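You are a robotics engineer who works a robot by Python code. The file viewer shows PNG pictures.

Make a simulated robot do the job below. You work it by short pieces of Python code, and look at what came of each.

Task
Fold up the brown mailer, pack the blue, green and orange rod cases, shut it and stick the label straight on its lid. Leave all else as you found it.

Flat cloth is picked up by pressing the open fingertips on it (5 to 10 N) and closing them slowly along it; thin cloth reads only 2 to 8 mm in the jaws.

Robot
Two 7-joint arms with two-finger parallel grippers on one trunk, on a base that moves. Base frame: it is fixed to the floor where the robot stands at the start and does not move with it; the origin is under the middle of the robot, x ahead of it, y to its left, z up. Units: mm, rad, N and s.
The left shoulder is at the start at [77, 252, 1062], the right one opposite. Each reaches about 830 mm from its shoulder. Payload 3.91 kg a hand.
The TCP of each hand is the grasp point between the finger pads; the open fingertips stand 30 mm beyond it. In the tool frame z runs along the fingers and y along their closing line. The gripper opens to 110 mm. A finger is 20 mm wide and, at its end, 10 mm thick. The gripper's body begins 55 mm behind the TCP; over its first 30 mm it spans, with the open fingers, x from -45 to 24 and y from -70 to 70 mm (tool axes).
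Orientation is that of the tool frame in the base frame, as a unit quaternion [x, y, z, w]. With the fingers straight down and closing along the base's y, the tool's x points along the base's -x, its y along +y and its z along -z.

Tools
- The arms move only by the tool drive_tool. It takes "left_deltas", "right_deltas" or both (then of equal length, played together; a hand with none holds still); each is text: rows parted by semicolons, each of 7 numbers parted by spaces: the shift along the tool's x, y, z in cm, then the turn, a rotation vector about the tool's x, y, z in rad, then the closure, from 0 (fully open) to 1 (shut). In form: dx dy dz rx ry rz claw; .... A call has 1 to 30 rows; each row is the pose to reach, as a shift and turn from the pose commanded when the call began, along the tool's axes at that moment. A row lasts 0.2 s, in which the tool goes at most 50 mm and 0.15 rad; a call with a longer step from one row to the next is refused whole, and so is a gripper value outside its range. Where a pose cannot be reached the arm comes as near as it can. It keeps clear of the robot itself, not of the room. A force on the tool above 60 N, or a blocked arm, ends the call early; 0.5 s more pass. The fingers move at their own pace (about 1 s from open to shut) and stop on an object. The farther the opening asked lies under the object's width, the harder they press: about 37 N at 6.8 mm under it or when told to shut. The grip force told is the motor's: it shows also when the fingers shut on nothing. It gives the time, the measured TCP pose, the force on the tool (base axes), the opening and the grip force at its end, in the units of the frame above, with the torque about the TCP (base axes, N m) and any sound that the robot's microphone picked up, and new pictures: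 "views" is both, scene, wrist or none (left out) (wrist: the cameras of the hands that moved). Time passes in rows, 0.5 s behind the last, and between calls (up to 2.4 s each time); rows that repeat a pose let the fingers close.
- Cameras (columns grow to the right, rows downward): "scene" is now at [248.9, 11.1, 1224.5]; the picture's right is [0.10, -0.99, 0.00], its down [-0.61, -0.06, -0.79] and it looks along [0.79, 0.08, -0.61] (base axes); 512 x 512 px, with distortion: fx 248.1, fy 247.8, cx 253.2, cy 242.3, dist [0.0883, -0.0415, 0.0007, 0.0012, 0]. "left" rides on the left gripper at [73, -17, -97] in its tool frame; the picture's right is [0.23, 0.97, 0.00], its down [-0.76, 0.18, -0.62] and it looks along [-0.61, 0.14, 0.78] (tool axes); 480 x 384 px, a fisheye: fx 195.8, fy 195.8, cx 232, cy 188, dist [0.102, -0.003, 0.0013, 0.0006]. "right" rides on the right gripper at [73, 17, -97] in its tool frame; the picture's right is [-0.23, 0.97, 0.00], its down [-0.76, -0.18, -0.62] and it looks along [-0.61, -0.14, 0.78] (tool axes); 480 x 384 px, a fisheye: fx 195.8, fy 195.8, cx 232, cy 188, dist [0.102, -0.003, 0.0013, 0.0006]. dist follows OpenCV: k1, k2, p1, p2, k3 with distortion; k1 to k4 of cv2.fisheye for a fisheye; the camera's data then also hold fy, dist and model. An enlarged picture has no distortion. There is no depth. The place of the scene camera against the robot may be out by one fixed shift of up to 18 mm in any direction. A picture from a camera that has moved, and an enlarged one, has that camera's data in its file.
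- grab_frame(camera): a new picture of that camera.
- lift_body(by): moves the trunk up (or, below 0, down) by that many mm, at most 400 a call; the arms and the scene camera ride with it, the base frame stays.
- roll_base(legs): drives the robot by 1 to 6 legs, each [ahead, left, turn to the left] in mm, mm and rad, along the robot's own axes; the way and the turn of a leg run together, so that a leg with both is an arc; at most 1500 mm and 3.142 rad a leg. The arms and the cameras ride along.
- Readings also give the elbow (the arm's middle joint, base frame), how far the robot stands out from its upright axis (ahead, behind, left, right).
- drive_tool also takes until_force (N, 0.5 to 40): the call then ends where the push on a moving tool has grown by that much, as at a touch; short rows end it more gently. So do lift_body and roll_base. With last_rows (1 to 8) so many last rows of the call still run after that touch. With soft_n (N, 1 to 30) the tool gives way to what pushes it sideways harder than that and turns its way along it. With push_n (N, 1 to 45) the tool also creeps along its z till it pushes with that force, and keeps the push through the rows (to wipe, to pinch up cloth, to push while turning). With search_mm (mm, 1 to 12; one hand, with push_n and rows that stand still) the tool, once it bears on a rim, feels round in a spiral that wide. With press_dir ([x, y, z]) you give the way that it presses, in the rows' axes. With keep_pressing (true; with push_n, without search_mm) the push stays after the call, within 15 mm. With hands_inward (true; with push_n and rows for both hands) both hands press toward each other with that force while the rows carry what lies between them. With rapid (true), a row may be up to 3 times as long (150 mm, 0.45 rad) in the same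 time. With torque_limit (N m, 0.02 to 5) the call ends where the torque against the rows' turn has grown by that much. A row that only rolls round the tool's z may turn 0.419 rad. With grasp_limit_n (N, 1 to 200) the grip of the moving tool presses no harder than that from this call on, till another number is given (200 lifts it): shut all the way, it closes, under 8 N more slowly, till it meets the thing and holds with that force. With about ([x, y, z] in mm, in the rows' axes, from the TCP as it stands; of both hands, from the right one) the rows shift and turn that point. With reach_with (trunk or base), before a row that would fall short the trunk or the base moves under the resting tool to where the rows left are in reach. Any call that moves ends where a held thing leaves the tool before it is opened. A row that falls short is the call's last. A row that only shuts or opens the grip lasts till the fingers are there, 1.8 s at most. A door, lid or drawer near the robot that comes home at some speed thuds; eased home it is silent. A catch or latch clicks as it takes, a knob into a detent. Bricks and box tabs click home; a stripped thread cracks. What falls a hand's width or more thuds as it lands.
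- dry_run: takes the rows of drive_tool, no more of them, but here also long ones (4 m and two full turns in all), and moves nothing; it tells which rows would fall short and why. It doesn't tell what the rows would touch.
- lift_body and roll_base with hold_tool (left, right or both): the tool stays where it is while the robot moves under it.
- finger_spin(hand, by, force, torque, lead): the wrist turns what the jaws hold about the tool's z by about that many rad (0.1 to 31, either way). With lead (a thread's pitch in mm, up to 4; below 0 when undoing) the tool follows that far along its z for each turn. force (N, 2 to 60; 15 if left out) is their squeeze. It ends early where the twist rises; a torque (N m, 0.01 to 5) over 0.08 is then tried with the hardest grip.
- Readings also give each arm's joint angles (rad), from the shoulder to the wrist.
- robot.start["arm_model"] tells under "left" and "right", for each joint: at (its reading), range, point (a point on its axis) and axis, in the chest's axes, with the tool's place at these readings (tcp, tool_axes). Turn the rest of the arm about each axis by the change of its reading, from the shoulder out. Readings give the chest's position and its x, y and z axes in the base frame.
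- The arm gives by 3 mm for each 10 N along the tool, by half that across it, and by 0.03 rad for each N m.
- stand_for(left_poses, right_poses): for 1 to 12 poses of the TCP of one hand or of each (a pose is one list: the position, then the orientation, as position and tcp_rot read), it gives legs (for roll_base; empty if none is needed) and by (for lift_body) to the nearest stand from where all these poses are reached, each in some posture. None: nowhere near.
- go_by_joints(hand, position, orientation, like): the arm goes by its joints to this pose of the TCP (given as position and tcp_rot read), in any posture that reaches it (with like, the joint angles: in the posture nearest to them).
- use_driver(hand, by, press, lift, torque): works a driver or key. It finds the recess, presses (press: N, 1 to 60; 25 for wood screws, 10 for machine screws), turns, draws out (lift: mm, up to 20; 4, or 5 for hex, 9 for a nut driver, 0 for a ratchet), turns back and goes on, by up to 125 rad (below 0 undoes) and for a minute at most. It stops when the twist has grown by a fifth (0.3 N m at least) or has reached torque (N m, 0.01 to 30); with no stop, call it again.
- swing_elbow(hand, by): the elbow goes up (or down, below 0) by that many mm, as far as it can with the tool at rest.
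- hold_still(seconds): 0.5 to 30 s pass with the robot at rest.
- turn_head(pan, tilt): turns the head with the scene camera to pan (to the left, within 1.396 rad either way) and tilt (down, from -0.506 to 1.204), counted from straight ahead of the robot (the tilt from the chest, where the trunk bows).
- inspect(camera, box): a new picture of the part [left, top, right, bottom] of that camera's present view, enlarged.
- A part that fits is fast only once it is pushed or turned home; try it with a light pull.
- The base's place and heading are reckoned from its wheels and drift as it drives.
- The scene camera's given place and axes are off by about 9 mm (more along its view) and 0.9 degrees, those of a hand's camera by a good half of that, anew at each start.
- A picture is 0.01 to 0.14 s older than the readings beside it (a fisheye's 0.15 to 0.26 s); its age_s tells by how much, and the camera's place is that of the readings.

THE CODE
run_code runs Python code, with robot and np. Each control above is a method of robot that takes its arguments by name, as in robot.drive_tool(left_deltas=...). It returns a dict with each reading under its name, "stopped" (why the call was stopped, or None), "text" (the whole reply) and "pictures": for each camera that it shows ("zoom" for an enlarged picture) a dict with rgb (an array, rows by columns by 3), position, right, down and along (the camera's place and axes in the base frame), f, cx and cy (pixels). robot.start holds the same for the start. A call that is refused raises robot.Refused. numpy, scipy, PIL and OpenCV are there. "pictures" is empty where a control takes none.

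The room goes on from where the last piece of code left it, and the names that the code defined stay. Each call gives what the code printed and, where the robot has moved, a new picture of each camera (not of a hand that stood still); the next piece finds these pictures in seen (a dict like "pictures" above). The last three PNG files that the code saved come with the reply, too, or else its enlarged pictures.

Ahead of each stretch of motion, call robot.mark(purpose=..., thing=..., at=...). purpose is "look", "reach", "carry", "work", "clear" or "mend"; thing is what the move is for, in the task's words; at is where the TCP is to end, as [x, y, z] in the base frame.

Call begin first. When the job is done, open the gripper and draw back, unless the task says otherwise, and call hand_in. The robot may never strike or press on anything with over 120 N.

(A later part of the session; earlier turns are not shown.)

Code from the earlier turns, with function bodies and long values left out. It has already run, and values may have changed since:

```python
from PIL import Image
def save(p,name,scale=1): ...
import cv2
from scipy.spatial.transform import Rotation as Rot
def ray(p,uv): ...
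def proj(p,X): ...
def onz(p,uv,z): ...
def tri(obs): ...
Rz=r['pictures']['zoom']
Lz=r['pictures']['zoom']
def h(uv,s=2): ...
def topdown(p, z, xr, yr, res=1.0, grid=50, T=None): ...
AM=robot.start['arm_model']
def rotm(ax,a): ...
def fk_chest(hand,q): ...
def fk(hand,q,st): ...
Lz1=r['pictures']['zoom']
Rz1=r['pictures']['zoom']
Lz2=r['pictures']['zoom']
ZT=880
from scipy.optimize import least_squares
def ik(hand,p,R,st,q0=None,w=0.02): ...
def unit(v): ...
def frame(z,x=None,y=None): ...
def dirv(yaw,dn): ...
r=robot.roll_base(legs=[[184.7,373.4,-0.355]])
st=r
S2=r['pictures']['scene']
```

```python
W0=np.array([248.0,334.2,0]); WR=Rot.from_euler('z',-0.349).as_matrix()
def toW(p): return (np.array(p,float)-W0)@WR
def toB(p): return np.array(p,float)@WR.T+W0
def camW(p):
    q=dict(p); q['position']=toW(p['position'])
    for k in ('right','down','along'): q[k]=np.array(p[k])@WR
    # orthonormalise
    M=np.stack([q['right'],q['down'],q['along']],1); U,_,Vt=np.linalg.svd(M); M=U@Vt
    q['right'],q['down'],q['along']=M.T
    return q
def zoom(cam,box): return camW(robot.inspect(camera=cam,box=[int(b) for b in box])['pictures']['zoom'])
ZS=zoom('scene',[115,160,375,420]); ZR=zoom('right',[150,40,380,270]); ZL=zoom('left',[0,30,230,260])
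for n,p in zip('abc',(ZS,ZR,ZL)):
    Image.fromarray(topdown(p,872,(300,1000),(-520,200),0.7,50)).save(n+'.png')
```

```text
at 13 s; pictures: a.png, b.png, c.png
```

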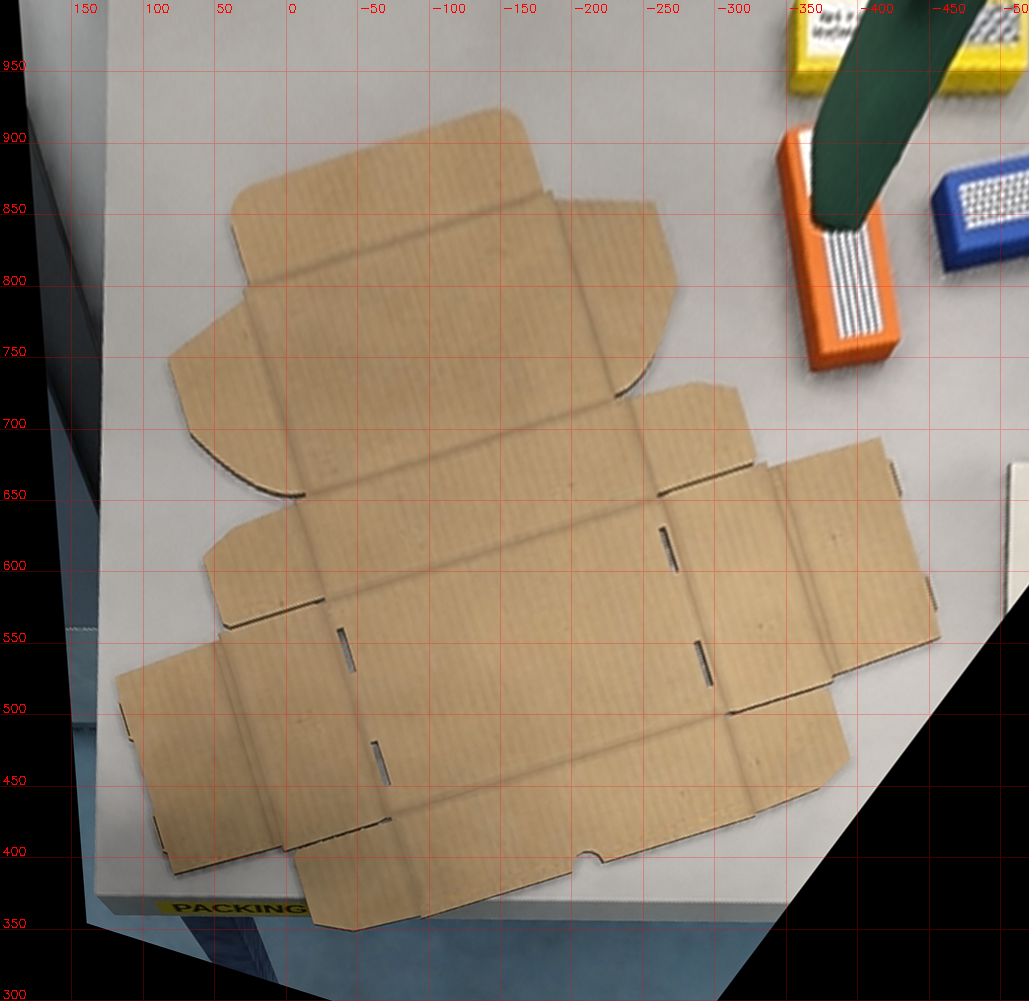

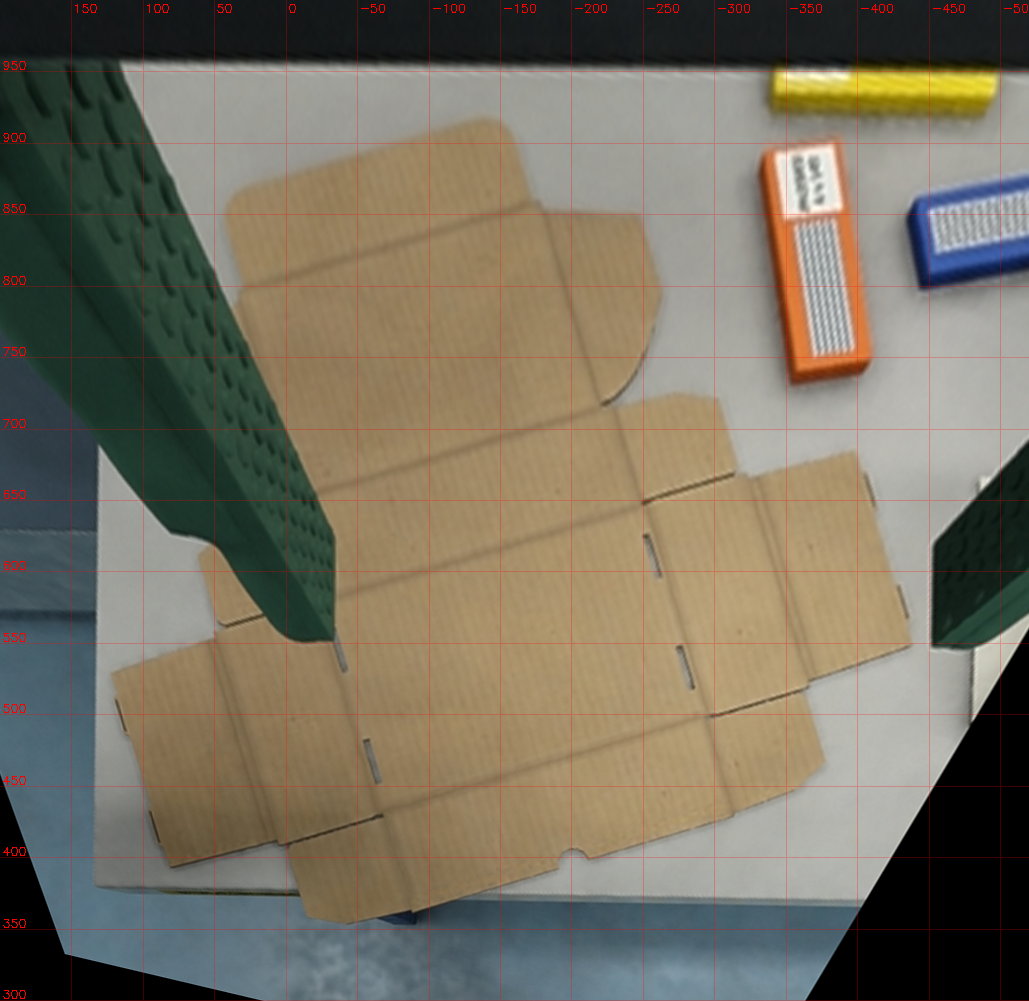

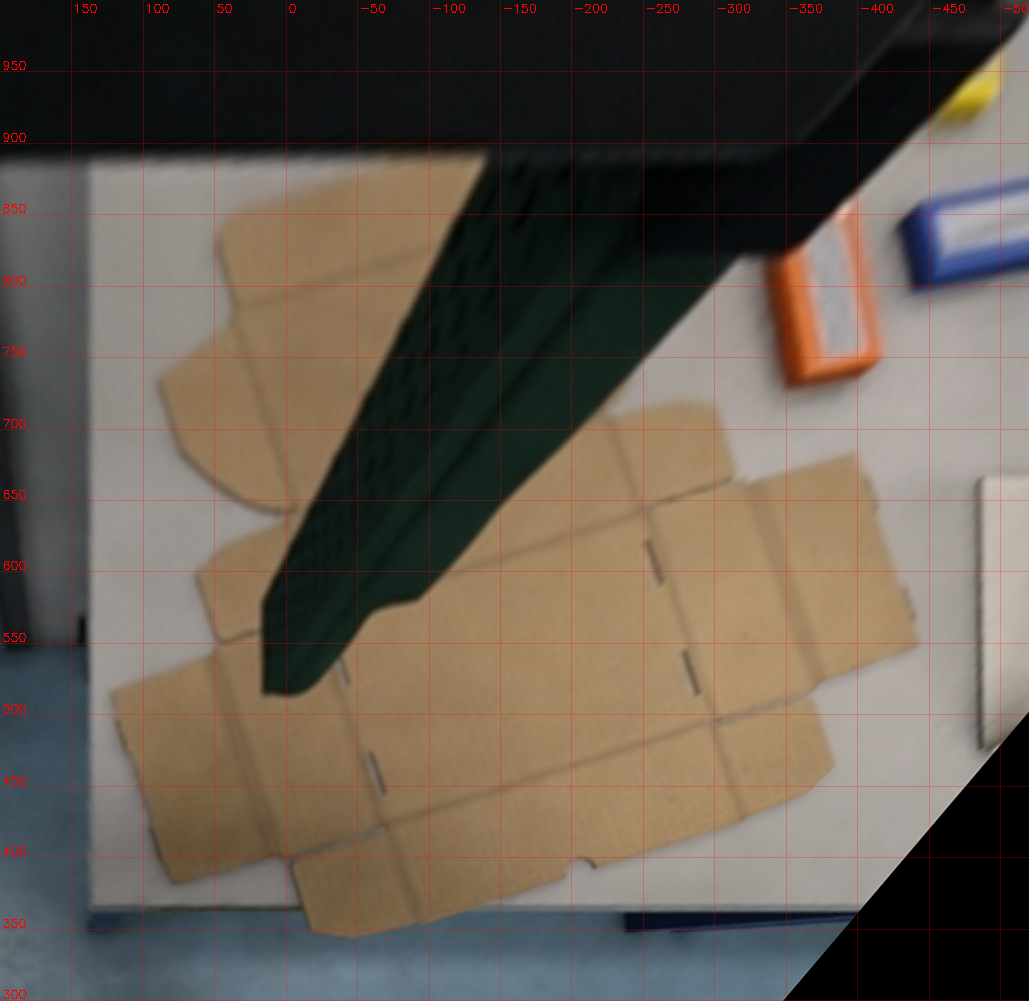

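```python
from scipy.spatial.transform import Slerp
LAST=[st]
def meas(hand,r=None):
    r=r or LAST[0]
    return toW(r[hand+'_position']), WR.T@Rot.from_quat(r[hand+'_tcp_rot']).as_matrix()
CMD={h_:list(meas(h_))+[0.0] for h_ in ('left','right')}
def clos(mm): return float(np.clip(1-mm/110.,0,1))
def seg(a,b,step=40,rstep=0.12,n=None):
    d=np.linalg.norm(b[0]-a[0]); ang=np.linalg.norm(Rot.from_matrix(a[1].T@b[1]).as_rotvec())
    n=n or max(1,int(np.ceil(max(d/step,ang/rstep))))
    sl=Slerp([0,1],Rot.from_matrix([a[1],b[1]]))
    return [[a[0]+(b[0]-a[0])*t,sl(t).as_matrix(),a[2]+(b[2]-a[2])*t] for t in np.arange(1,n+1)/n]
def path(a,wps,step=40,rstep=0.12,smooth=0):
    out=[];cur=a
    for w in wps:
        w=[np.array(w[0],float),w[1],w[2]]; out+=seg(cur,w,step,rstep); cur=w
    for _ in range(smooth):
        P=np.array([a[0]]+[o[0] for o in out])
        for i in range(len(out)-1): out[i]=[0.25*P[i]+0.5*P[i+1]+0.25*P[i+2],out[i][1],out[i][2]]
    return out
def resample(a,poses,n):
    allp=[a]+poses; t0=np.linspace(0,1,len(allp)); sl=Slerp(t0,Rot.from_matrix([p[1] for p in allp]))
    P=np.array([p[0] for p in allp]); C=[p[2] for p in allp]
    return [[np.array([np.interp(t,t0,P[:,k]) for k in range(3)]),sl(t).as_matrix(),float(np.interp(t,t0,C))] for t in np.arange(1,n+1)/n]
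def rows(hand,poses):
    p0,R0,_=CMD[hand]; o=[]
    for p,R,c in poses:
        d=R0.T@(np.array(p)-p0)/10; rv=Rot.from_matrix(R0.T@R).as_rotvec()
        o.append(' '.join('%.4f'%x for x in list(d)+list(rv)+[min(1,max(0,c))]))
    return '; '.join(o)
def fW(r,hand): return np.array(r[hand+'_force'])@WR
def report(r,hands=('left','right')):
    print('t',r['clock'],'stopped:',r['stopped'])
    for hd in hands:
        p,R=meas(hd,r)
        print(' ',hd,'tcp',p,'tip',p+30*R[:,2],'err',p-CMD[hd][0],'rerr %.3f'%np.linalg.norm(Rot.from_matrix(R.T@CMD[hd][1]).as_rotvec()),'F',fW(r,hd),'open',r[hd+'_opening'],'grip',r[hd+'_gripper_force'],'q',np.round(r[hd+'_joint angles'],2).tolist(),'elb',toW(r[hd+'_elbow']))
    known=('clock','left_','right_','trunk travel','robot x','stands out','chest ','head pan')
    for l in r['text'].split('\n'):
        if not l.startswith(known): print('  >',l)
def resync(hand,r=None,comp=True):
    r=r or LAST[0]; p,R=meas(hand,r)
    if comp:
        f=R.T@fW(r,hand); 
        if np.linalg.norm(f)>2: p=p-R@(f*np.array([.15,.15,.3]))
    CMD[hand][0]=p; CMD[hand][1]=R
def drive(left=None,right=None,quiet=False,**kw):
    n=max(len(left or []),len(right or []))
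    if left and len(left)<n: left=left+[left[-1]]*(n-len(left))
    if right and len(right)<n: right=right+[right[-1]]*(n-len(right))
    k=int(np.ceil(n/30)); m=int(np.ceil(n/k))
    for i in range(0,n,m):
        a={}
        if left: a['left_deltas']=rows('left',left[i:i+m])
        if right: a['right_deltas']=rows('right',right[i:i+m])
        r=robot.drive_tool(**a,**kw); LAST[0]=r
        for hd,ps in (('left',left),('right',right)):
            if ps: e=ps[i:i+m][-1]; CMD[hd]=[np.array(e[0],float),e[1].copy(),e[2]]
        if r['stopped']: break
    if not quiet: report(r)
    if r['stopped'] or 'push_n' in kw or 'soft_n' in kw:
        for hd,ps in (('left',left),('right',right)):
            if ps: resync(hd,r)
    return r
def dry(left=None,right=None):
    a={}
    n=max(len(left or []),len(right or []))
    if left and len(left)<n: left=left+[left[-1]]*(n-len(left))
    if right and len(right)<n: right=right+[right[-1]]*(n-len(right))
    idx=np.unique(np.linspace(0,n-1,min(n,30)).round().astype(int))
    if left: a['left_deltas']=rows('left',[left[i] for i in idx])
    if right: a['right_deltas']=rows('right',[right[i] for i in idx])
    r=robot.dry_run(**a); print('DRY:',r['text'][:900]); return r
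def tipP(tip,R,c): return [np.array(tip,float)-30*R[:,2],R,c]
def mark(purpose,thing,p): robot.mark(purpose=purpose,thing=thing,at=[float(round(x)) for x in toB(p)])
def Rz_(deg): return Rot.from_euler('z',deg,degrees=True).as_matrix()
def Rx_(deg): return Rot.from_euler('x',deg,degrees=True).as_matrix()
def Ry_(deg): return Rot.from_euler('y',deg,degrees=True).as_matrix()
DOWN=frame((0,0,-1),x=(-1,0,0))
ZT=872
c0=np.array([540,-161,ZT]); yaw0=17
Rh=Rz_(yaw0)@Ry_(-33)@DOWN
print(Rh.round(2))
tip=c0+Rz_(yaw0)@np.array([5,-58,0])+[0,0,32]
pr=path(CMD['right'],[tipP(tip+[0,0,60],Rh,clos(70)),tipP(tip,Rh,clos(70))],smooth=2)
RL=frame((0,-1,0),x=(0,0,1))
pl=path(CMD['left'],[tipP((585,290,900),RL,1)])
print(len(pr),len(pl))
dry(left=pl,right=pr)
```

```text
[[-0.8 -0.3  0.5]
 [-0.2  1.   0.2]
 [-0.5  0.  -0.8]]
10 18
DRY: left hand would fall short: row 17, 18 (row 17: the arm is stretched; short by 3.0 mm and 0.017 rad; the last pose is in reach with the trunk moved by -150.0 mm; with reach_with the robot looks for a place from which the rows are in reach)
at 13 s; pictures: scene
```

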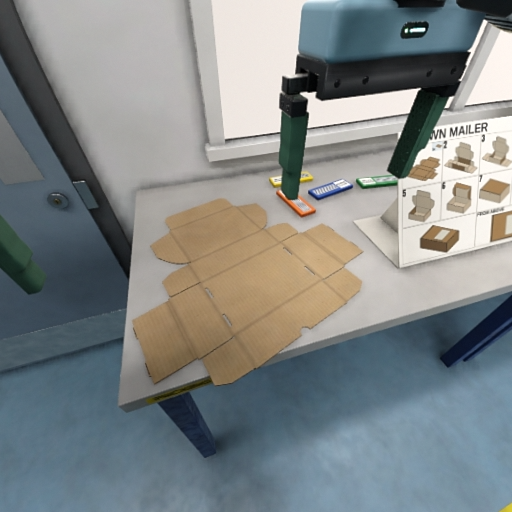

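```python
RL=frame(dirv(-70,35),x=(0,0,1))
pl=path(CMD['left'],[tipP((650,245,905),RL,1)],rstep=0.13)
n=max(len(pl),len(pr)); pl=resample(CMD['left'],pl,n); pr=resample(CMD['right'],pr,n)
d=dry(left=pl,right=pr)
if 'short' not in d['text']:
    mark('reach','brown mailer (floor panel)',pr[-1][0]-[0,0,26])
    r=drive(left=pl,right=pr)
    ZR2=zoom('right',[90,0,390,300])
    Image.fromarray(topdown(ZR2,872,(300,1000),(-520,200),0.7,50)).save('a.png')
```

```text
DRY: every row is in reach
t 16.8 stopped: None
  left tcp [642.8 269.5 920.1] tip [651.  246.4 902.8] err [ 1.2  1.4 -2.1] rerr 0.007 F [0.3 0.2 0.5] open 0.1 grip 28.9 q [1.48, 0.77, -1.18, 1.04, 2.18, -1.03, 1.82] elb [ 288.4  457.2 1076.2]
  right tcp [ 547.5 -219.7  928.6] tip [ 563.2 -214.8  903.5] err [ 1.4  0.1 -0.6] rerr 0.006 F [-0.1 -0.6  0.4] open 69.8 grip 0.1 q [1.77, 0.9, -1.64, 1.95, -2.22, 1.02, -2.21] elb [ 276.5 -500.3 1144.2]
  > left joints allow a turn about the tool's z of: [4.887, -1.222]
  > right joints allow a turn about the tool's z of: [6.109, -0.873]
at 17 s; pictures: scene, right, left, a.png
```

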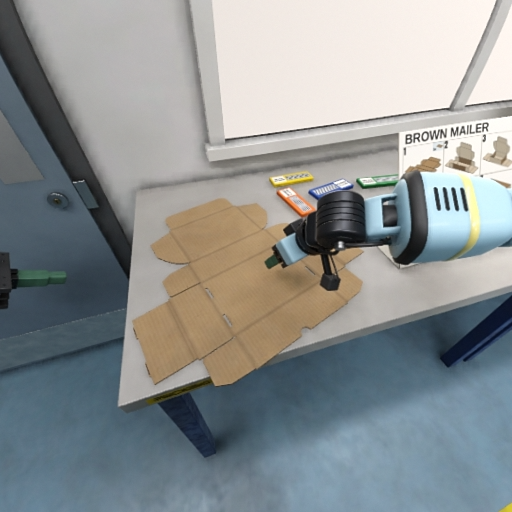

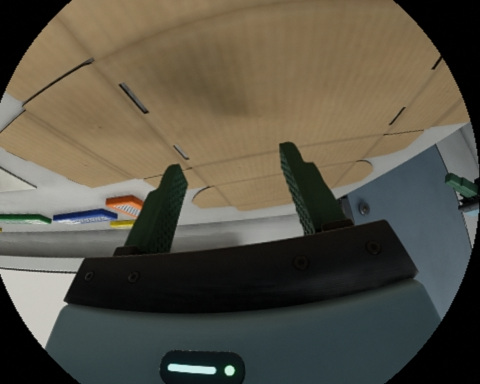

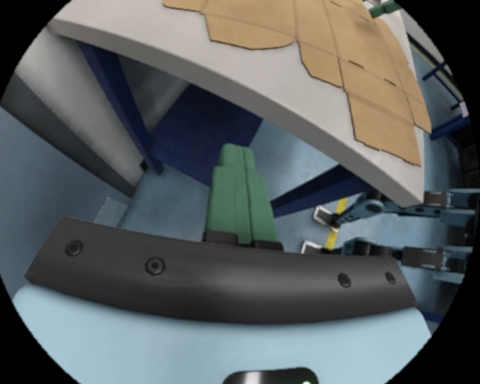

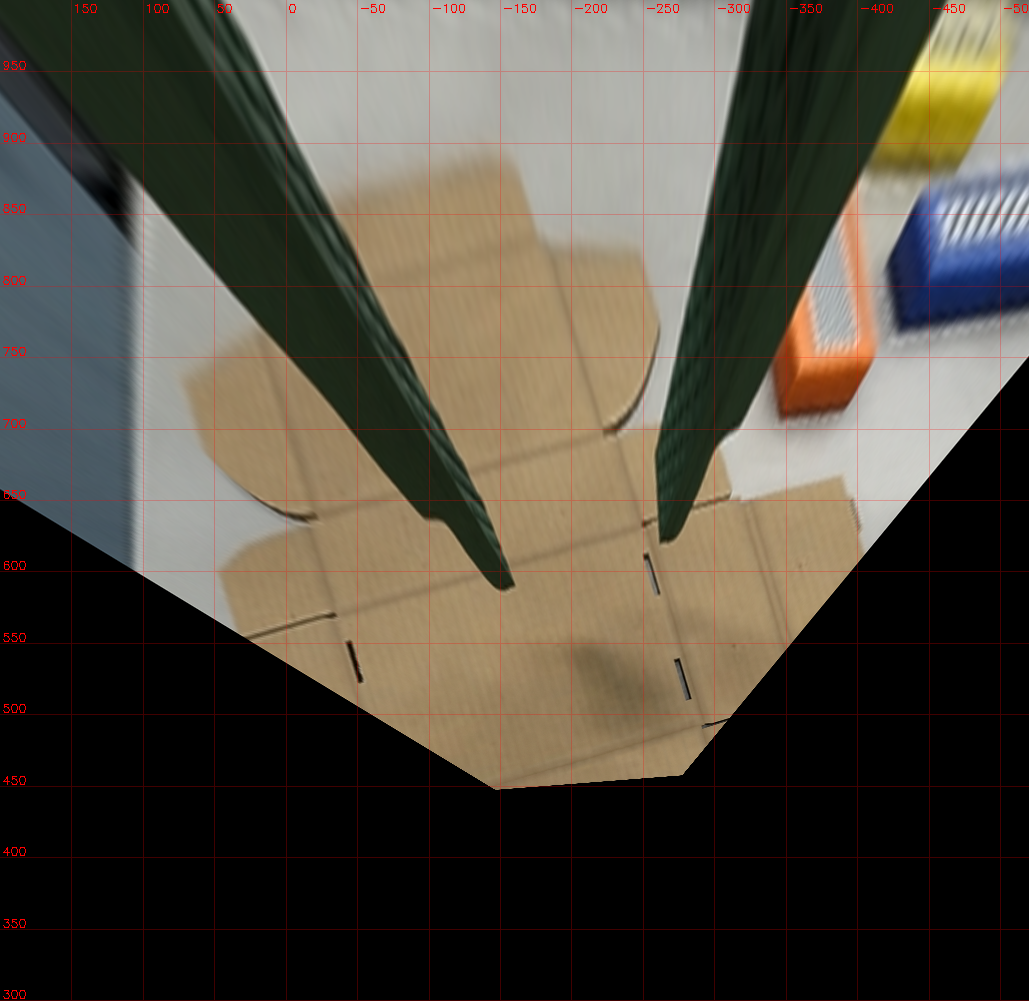

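```python
R2=camW(seen['right']); L2=camW(seen['left']); S3=camW(seen['scene']); st2=LAST[0]
ZL2=zoom('left',[150,0,440,220])
p,R,c=CMD['right']
ps=[[p-[0,0,d],R,c] for d in (8,16,20,23,26,29,32,35,38,41,44,47)]
r=drive(right=ps,until_force=7)
p,R=meas('right'); print('lowest edge z',(p+30*R[:,2]+10*R[:,0])[2])
```

```text
t 19.7 stopped: stopped in row 11 (right hand): the force on the tool changed by as much as was asked; the commanded pose now lies on the row's line, as far along as the tool got
  left tcp [643.1 268.5 920.2] tip [651.3 245.5 902.8] err [ 1.5  0.4 -2. ] rerr 0.008 F [0.2 0.2 0.2] open 0.1 grip 28.6 q [1.48, 0.77, -1.18, 1.05, 2.18, -1.03, 1.82] elb [ 288.4  457.2 1076.2]
  right tcp [ 549.5 -218.5  893.9] tip [ 565.2 -213.6  868.8] err [ 3.4  1.3 11.7] rerr 0.003 F [-0.   0.4  0. ] open 69.8 grip 0.1 q [1.7, 0.88, -1.66, 1.91, -2.29, 0.97, -2.19] elb [ 277.7 -492.9 1125.2]
  > right joints allow a turn about the tool's z of: [6.109, -1.396]
  > stopped in row 11 (right hand): the force on the tool changed by as much as was asked; the commanded pose now lies on the row's line, as far along as the tool got
lowest edge z 863.3121418918174
at 20 s; pictures: scene, right, 037_zoom.png
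```

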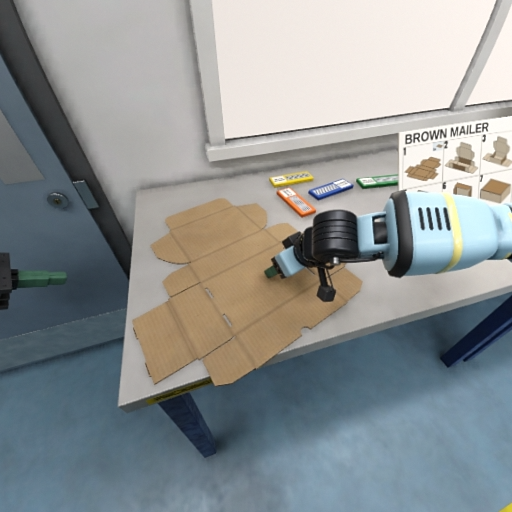

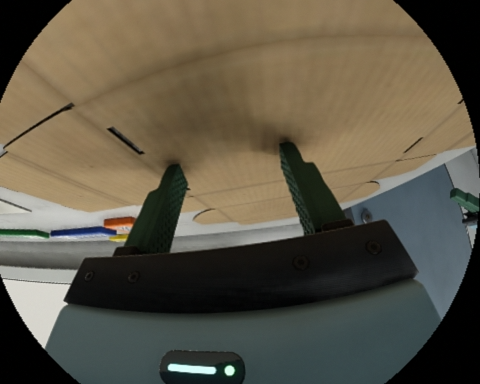

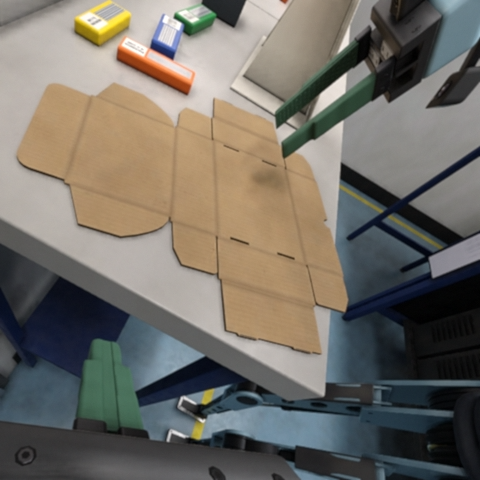

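```python
ZB=862.5; ZT=860
def Tb(c,yaw):
    Rm=Rz_(yaw); return lambda P: (P*[1,1,0])@Rm.T+np.array([c[0],c[1],0])+P*[0,0,1]
ims={}
for nm,p in (('ZS',ZS),('ZR',ZR),('ZL',ZL),('ZR2',ZR2),('ZL2',ZL2)):
    ims[nm]=topdown(p,ZB,(-190,410),(-320,320),0.625,50,T=Tb((543,-163),17))
Image.fromarray(ims['ZR']).save('a.png');Image.fromarray(ims['ZS']).save('b.png');Image.fromarray(ims['ZL2']).save('c.png')
```

```text
at 20 s; pictures: a.png, b.png, c.png
```

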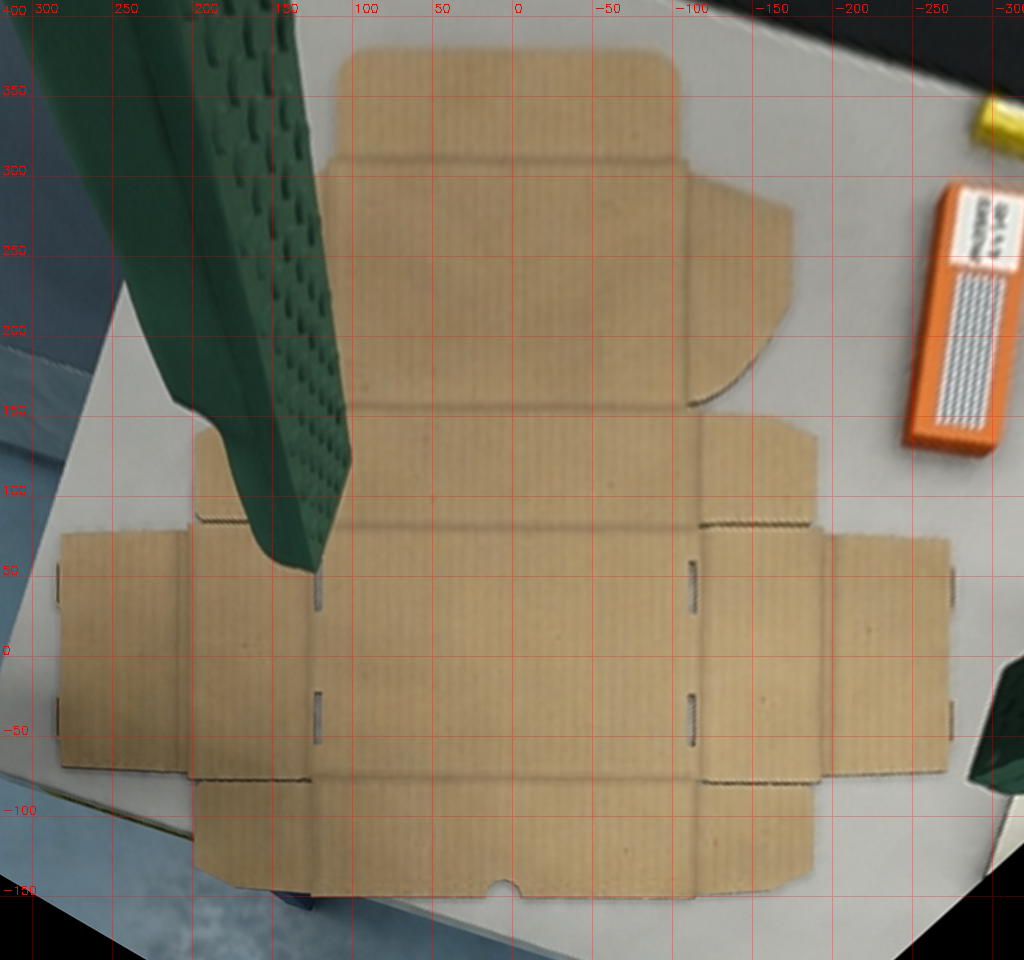

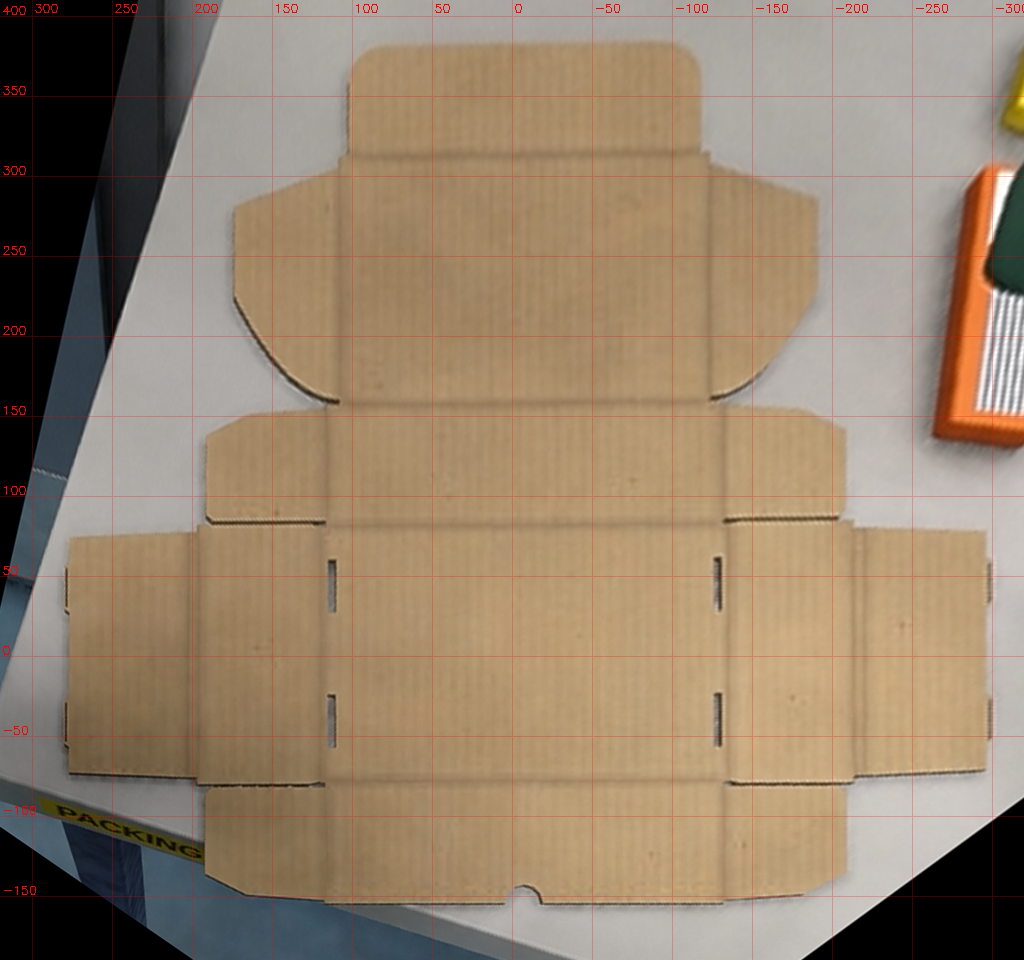

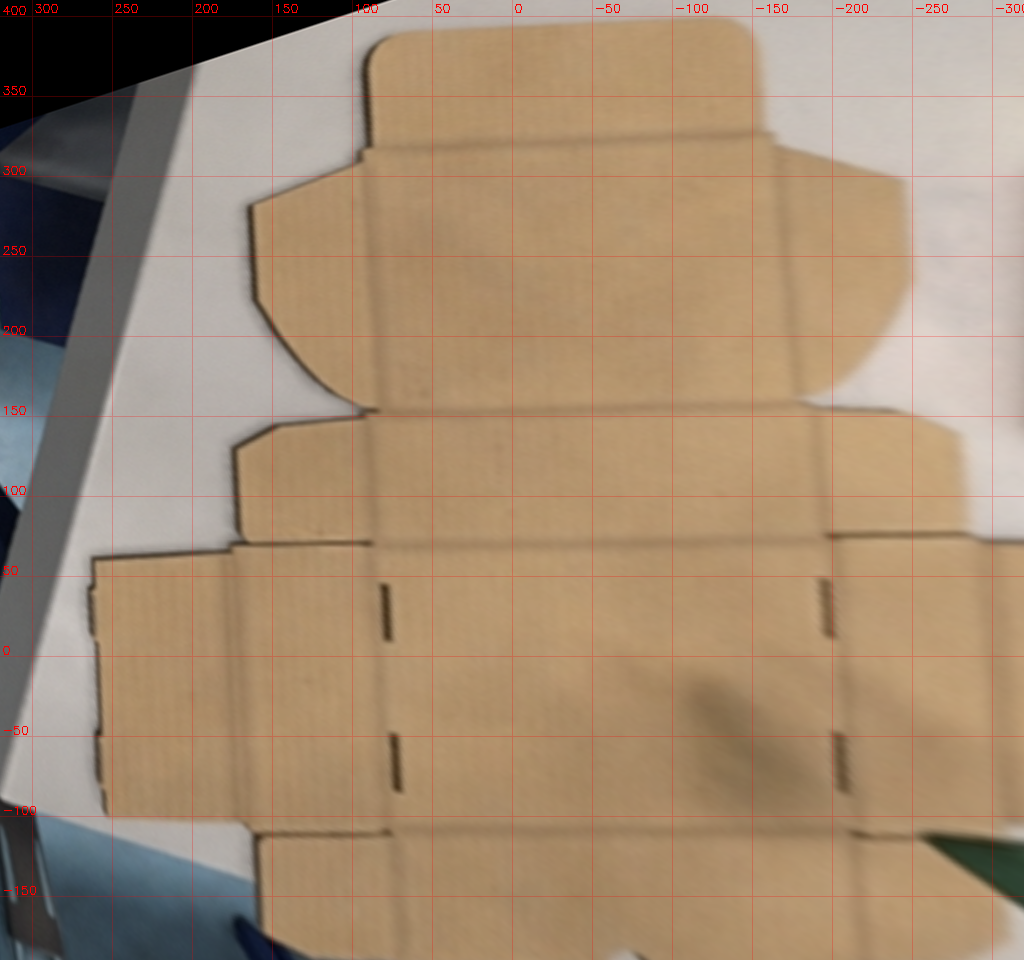

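```python
Image.fromarray(ims['ZL']).save('a.png');Image.fromarray(ims['ZR2']).save('b.png')
ZS4=zoom('scene',[10,240,90,320]); ZS5=zoom('scene',[250,230,330,310]); ZL5=zoom('left',[350,0,410,50])
def ovl(p,pts,s=1,col=(255,0,0)):
    im=np.array(Image.fromarray(p['rgb']).resize((p['rgb'].shape[1]*s,p['rgb'].shape[0]*s),Image.LANCZOS))
    for uv in proj(p,pts):
        if np.all(np.abs(uv)<5000): cv2.circle(im,(int(round((uv[0]+.5)*s-.5)),int(round((uv[1]+.5)*s-.5))),2,col,-1)
    return im
def tipcorners(hand,r=None):
    r=r or LAST[0]; p,R=meas(hand,r); o=r[hand+'_opening']/2
    return np.array([p+R@np.array([x,s*(o+y),30]) for s in (1,-1) for y in (0,10) for x in (-10,10)])
im=np.hstack([ovl(ZS4,tipcorners('left')),ovl(ZS5,tipcorners('right')),cv2.resize(ovl(ZL5,tipcorners('right')),(512,512))])
Image.fromarray(im).save('c.png')
```

```text
at 20 s; pictures: a.png, b.png, c.png
```

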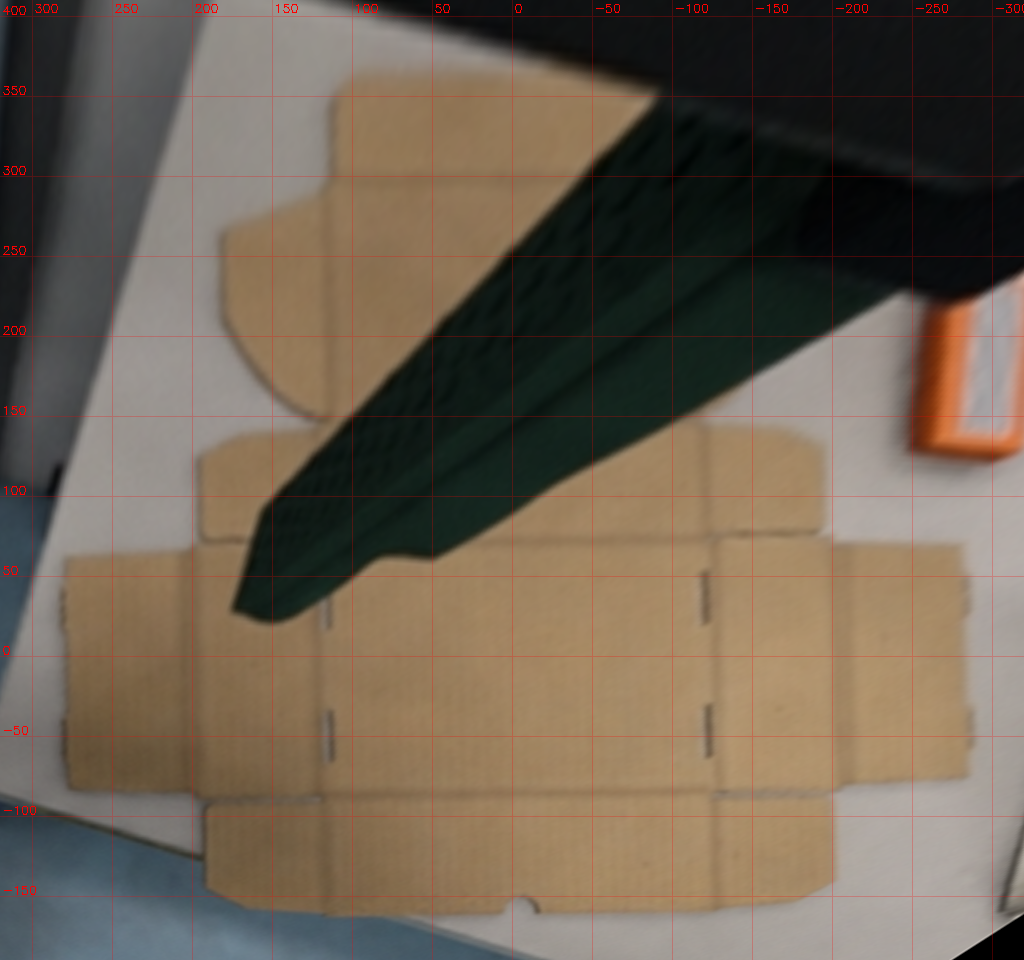

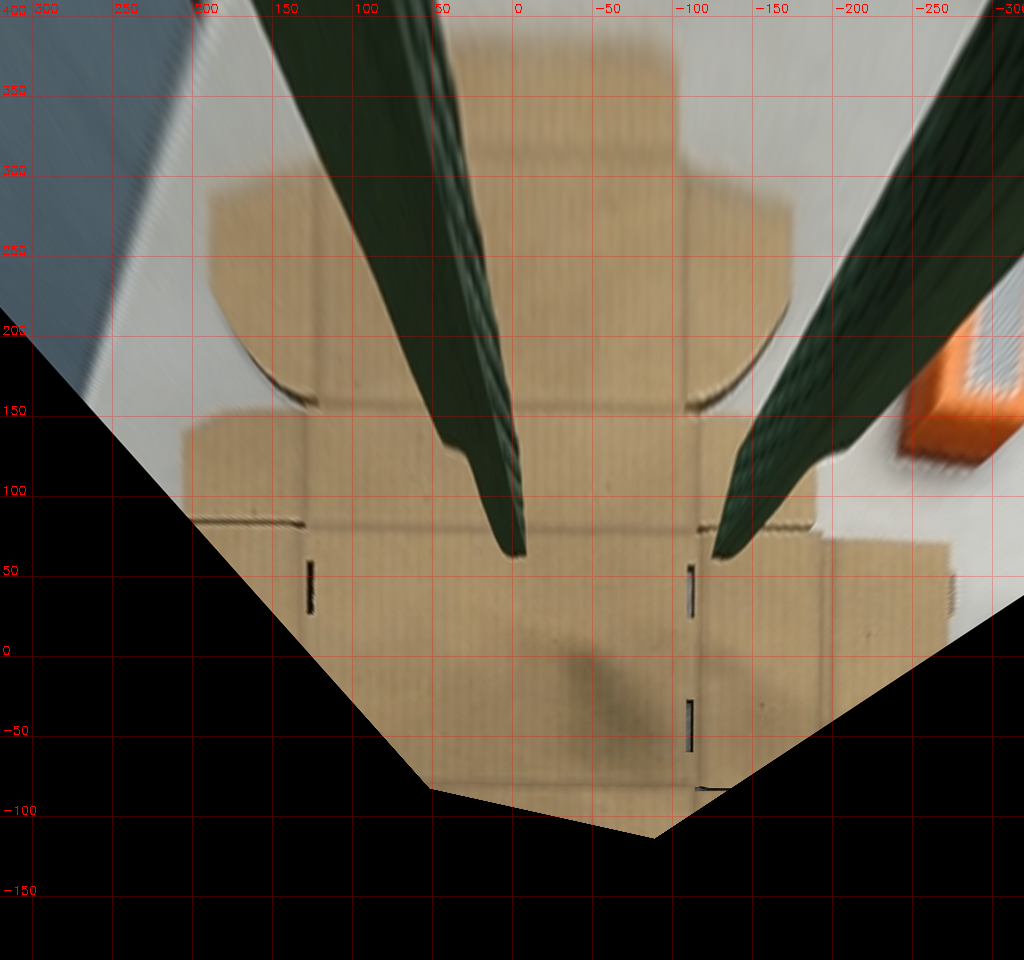

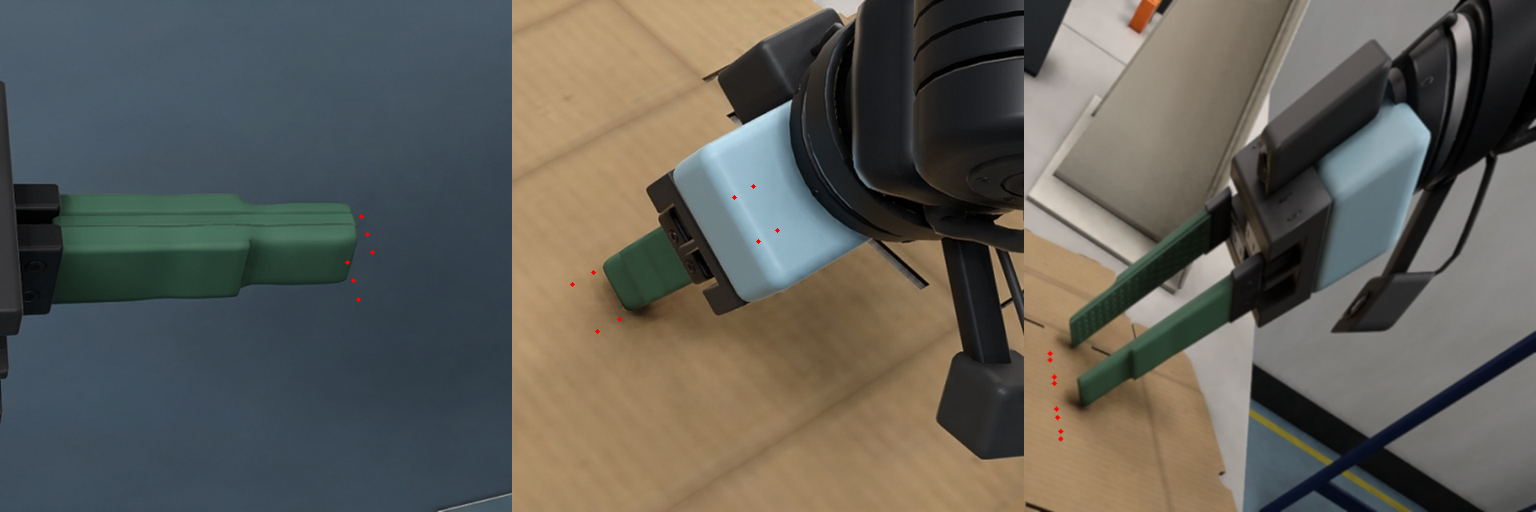

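```python
ZLf=zoom('left',[197,125,277,205]); ZRf=zoom('right',[150,100,320,270])
Image.fromarray(ovl(ZLf,tipcorners('left'),2)).save('a.png');Image.fromarray(ovl(ZRf,tipcorners('right'),2)).save('b.png')
Image.fromarray(ovl(ZL5,tipcorners('right'),2)).save('c.png')
st3=LAST[0]
```

```text
at 20 s; pictures: a.png, b.png, c.png
```

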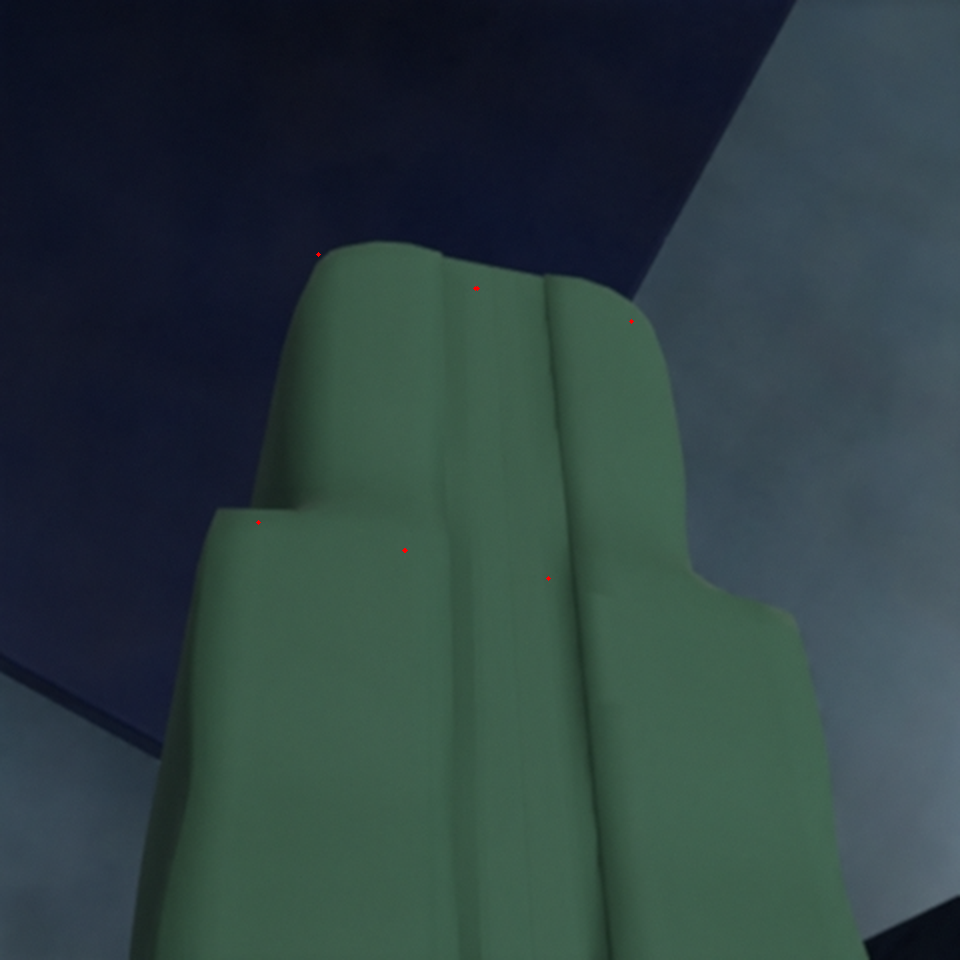

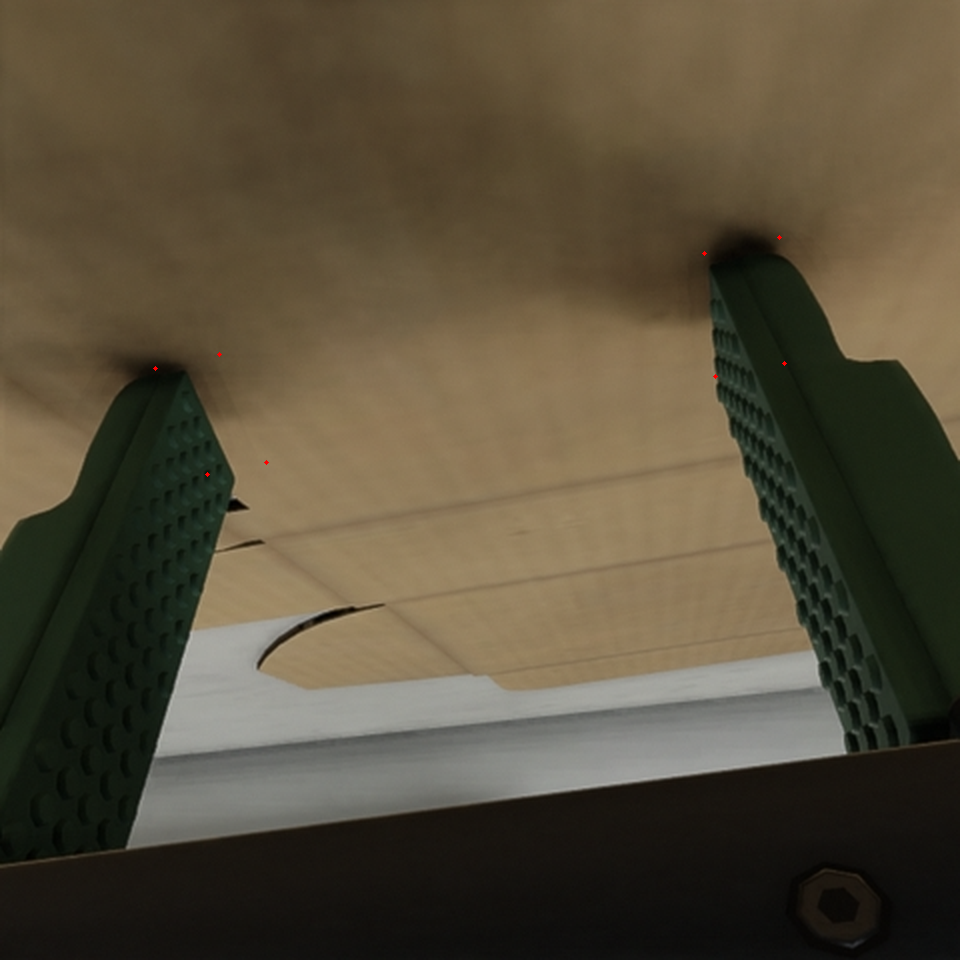

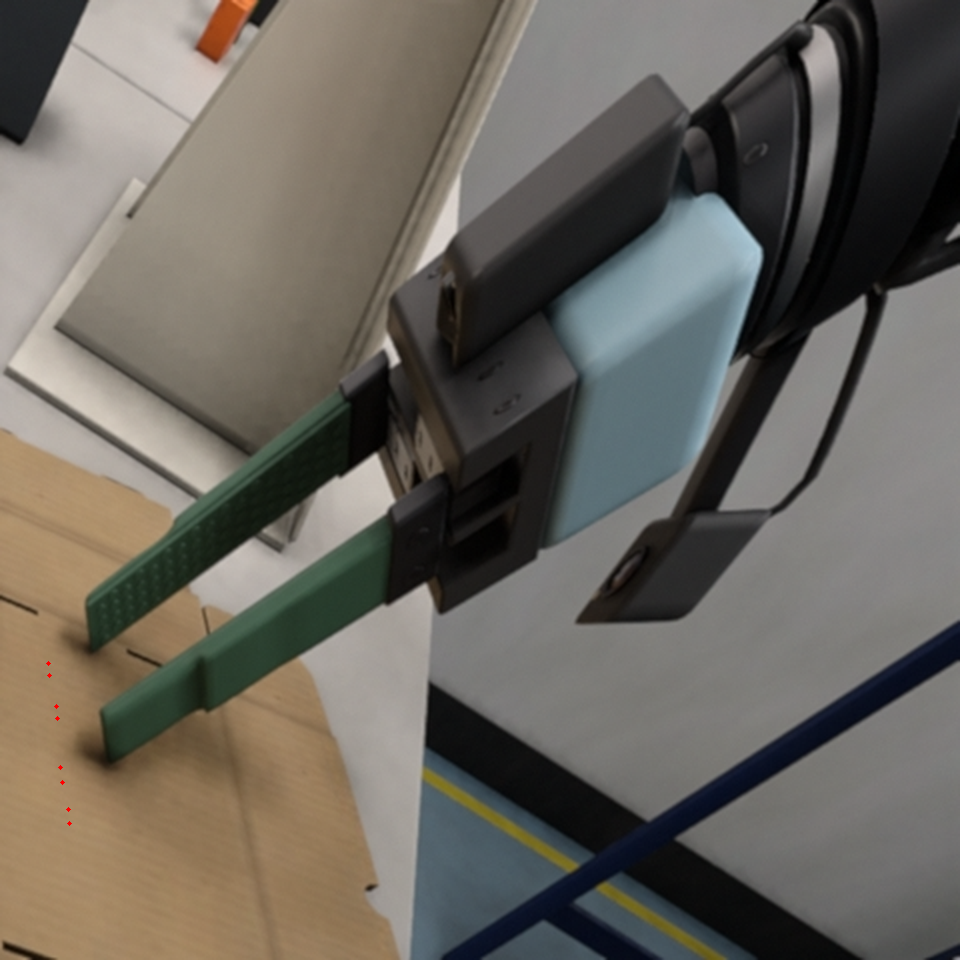

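```python
def setm(p,cam,r=None):
    p['cam']=cam
    p['M']=np.stack([p['right'],p['down'],p['along']],1) if cam=='scene' else meas(cam,r)[1]
    return p
st_stand=st
for p,c,r_ in ((ZS,'scene',None),(ZR,'right',st_stand),(ZL,'left',st_stand),(ZR2,'right',st2),(ZL2,'left',st3),(ZS4,'scene',None),(ZS5,'scene',None),(ZL5,'left',st3),(ZLf,'left',st3),(ZRf,'right',st3)): setm(p,c,r_)
CAL={k:np.zeros(6) for k in ('scene','left','right')}
def corr(p,cal=None):
    e=(cal or CAL)[p['cam']]; M=p['M']; q=dict(p); D=M@Rot.from_rotvec(e[3:]).as_matrix()@M.T
    q['position']=p['position']+M@e[:3]
    for k in ('right','down','along'): q[k]=D@p[k]
    return q
T0=Tb((543,-163),17)
def td2px(p,cr):
    P=np.array([[410-0.625*cr[1],320-0.625*cr[0],ZB]]); return proj(p,T0(P))[0]
feat={'sF':(-41,117),'sB':(41,117),'cF':(-73,278),'cB':(73,278),'eF':(-135,194),'eB':(136,194),'dT':(279,180),'dM':(222,180),'lid':(310,112),'n':(-141,0)}
O=[]
def add(p,d):
    for k,cr in d.items(): O.append((p,k[1:],{'L':1,'R':-1,'C':0}[k[0]],td2px(p,cr)))
add(ZR,dict(LsF=(318,718),RsF=(692,720),RsB=(693,587),LcF=(61,767),LcB=(61,534),RcF=(947,771),RcB=(949,539),LeF=(193,870),ReF=(813,871),ReB=(817,437),RdT=(793,210),Cn=(503,880),Rlid=(688,160)))
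add(ZS,dict(LsF=(332,721),LsB=(332,586),RsF=(718,720),RsB=(718,583),LcF=(69,772),LcB=(70,538),RcF=(986,769),RcB=(986,531),LeF=(206,873),ReF=(847,872),LeB=(207,436),ReB=(846,428),LdT=(235,209),RdT=(818,199),LdM=(235,298),Cn=(523,886),Llid=(339,156),Rlid=(709,151)))
add(ZL2,dict(LsF=(396,763),LsB=(386,612),RsF=(841,763),RsB=(826,608),LcF=(106,818),LcB=(94,559),LeB=(237,449),ReB=(960,433),LdT=(252,207),RdT=(906,181),LdM=(257,299),Llid=(363,149),Rlid=(775,132)))
add(ZL,dict(LsF=(330,736),RsF=(708,731),RsB=(705,597),LcF=(68,790),LcB=(65,559),RcF=(968,777),RcB=(962,545),LeF=(207,888),ReF=(835,881),LeB=(199,459),ReB=(822,446),LdT=(222,236),Cn=(522,897)))
add(ZR2,dict(LsB=(310,587),RsB=(691,591),RsF=(689,726),RcB=(949,544),LeB=(182,433),RdT=(794,204),LdT=(209,196),LdM=(210,290)))
pl_,Rl_=meas('left',st3); pr_,Rr_=meas('right',st3)
names=list(feat)
def unpack(x):
    cal={'scene':x[0:6],'left':x[6:12],'right':x[12:18]}
    return cal,x[18:22],dict(zip(names,x[22:22+2*len(names)].reshape(-1,2))),x[-2:]
def res(x,verbose=False):
    cal,bp,ft,ex=unpack(x); out=[]; Rm=Rz_(bp[2])
    for p,k,s,uv in O:
        P=Rm@np.array([ft[k][0],ft[k][1]*s,0])+[bp[0],bp[1],bp[3]]
        e=(proj(corr(p,cal),P)[0]-uv); out+=list(e/0.6)
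        if verbose and np.abs(e).max()>1: print(p['cam'],k,s,e)
    ob,tz=ex; o=69.8/2+ob; zt=30+tz
    F=[(ZLf,pl_+Rl_@[10,0,zt],h((495,265)),3),(ZRf,pr_+Rr_@[10,o,zt],h((710,264)),2),(ZRf,pr_+Rr_@[10,-o,zt],h((187,371)),2),(ZRf,pr_+Rr_@[-10,-o,zt],h((234,481)),2),
       (ZL5,pr_+Rr_@[10,-o,zt],h((90,653)),2),(ZL5,pr_+Rr_@[-10,-o,zt],h((86,603)),2),(ZL5,pr_+Rr_@[0,o+8,zt],h((104,740)),3),
       (ZS4,pl_+Rl_@[10,0,zt],(354,218),3),(ZS5,pr_+Rr_@[0,o+8,zt],(103,289),4)]
    for p,P,uv,sg in F:
        e=proj(corr(p,cal),P)[0]-uv; out+=list(e/sg)
        if verbose: print('finger',p['cam'],e)
    out+=list(cal['scene']/[8,8,12,.015,.015,.015])+list(cal['left']/[5,5,5,.01,.01,.01])+list(cal['right']/[5,5,5,.01,.01,.01])+[(bp[3]-ZB)/1.0,ob/1.0,tz/1.0,ft['n'][1]]
    return np.array(out)
x0=np.r_[np.zeros(18),543,-163,17,ZB,np.array([feat[k] for k in names],float).ravel(),0,0]
s=least_squares(res,x0,loss='soft_l1',x_scale='jac'); cal,bp,ft,ex=unpack(s.x); res(s.x,True)
for k in cal: print(k,cal[k][:3],np.degrees(cal[k][3:]))
print(bp,ex); print(ft); print(np.sqrt(np.mean(s.fun**2)))
```

```text
right eF 1 [-0.2  1.9]
left sF 1 [-0.9  2. ]
left sB 1 [-0.2  1.4]
left sF -1 [0.2 3. ]
left sB -1 [0.6 1.9]
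left cF 1 [-2.2  1.2]
left eB -1 [1.8 1.4]
left dT 1 [-0.3 -2.3]
left dT -1 [2. 0.]
left dM 1 [ 0.6 -1.3]
left lid 1 [ 0.  -2.5]
left lid -1 [ 1.4 -1.4]
left cF -1 [-0.6  1.5]
left cB -1 [0.9 1.2]
left eF -1 [-0.9  1.8]
left dT 1 [ 1.2 -0.4]
finger left [ -1.9 -25.8]
finger right [ 1.1 -0.5]
finger right [-0.  -0.9]
finger right [2.6 1. ]
finger left [  0.  -10.7]
finger left [-1.5 -9.7]
finger left [ -0.8 -10.4]
finger scene [1.5 3.3]
finger scene [ 4.5 -5.4]
scene [-0.5  7.7 15.4] [-0.1 -0.8  0.5]
left [-7.3  1.   7. ] [-0.9 -1.   1.1]
right [-3.8  0.8  4.1] [ 0.1  0.3 -0.3]
[ 574.2 -147.    17.   863.1] [ 0.5 -4.7]
{'sF': array([-75. , 114.9]), 'sB': array([  7.1, 115.5]), 'cF': array([-105.4,  273.7]), 'cB': array([ 37.3, 273.8]), 'eF': array([-167. ,  191.2]), 'eB': array([ 99.1, 191.5]), 'dT': array([238.1, 174.9]), 'dM': array([183.9, 175. ]), 'lid': array([269.3, 111.3]), 'n': array([-174.6,    0. ])}
1.5439759402247792
at 20 s; pictures: none, as the robot has not moved
```

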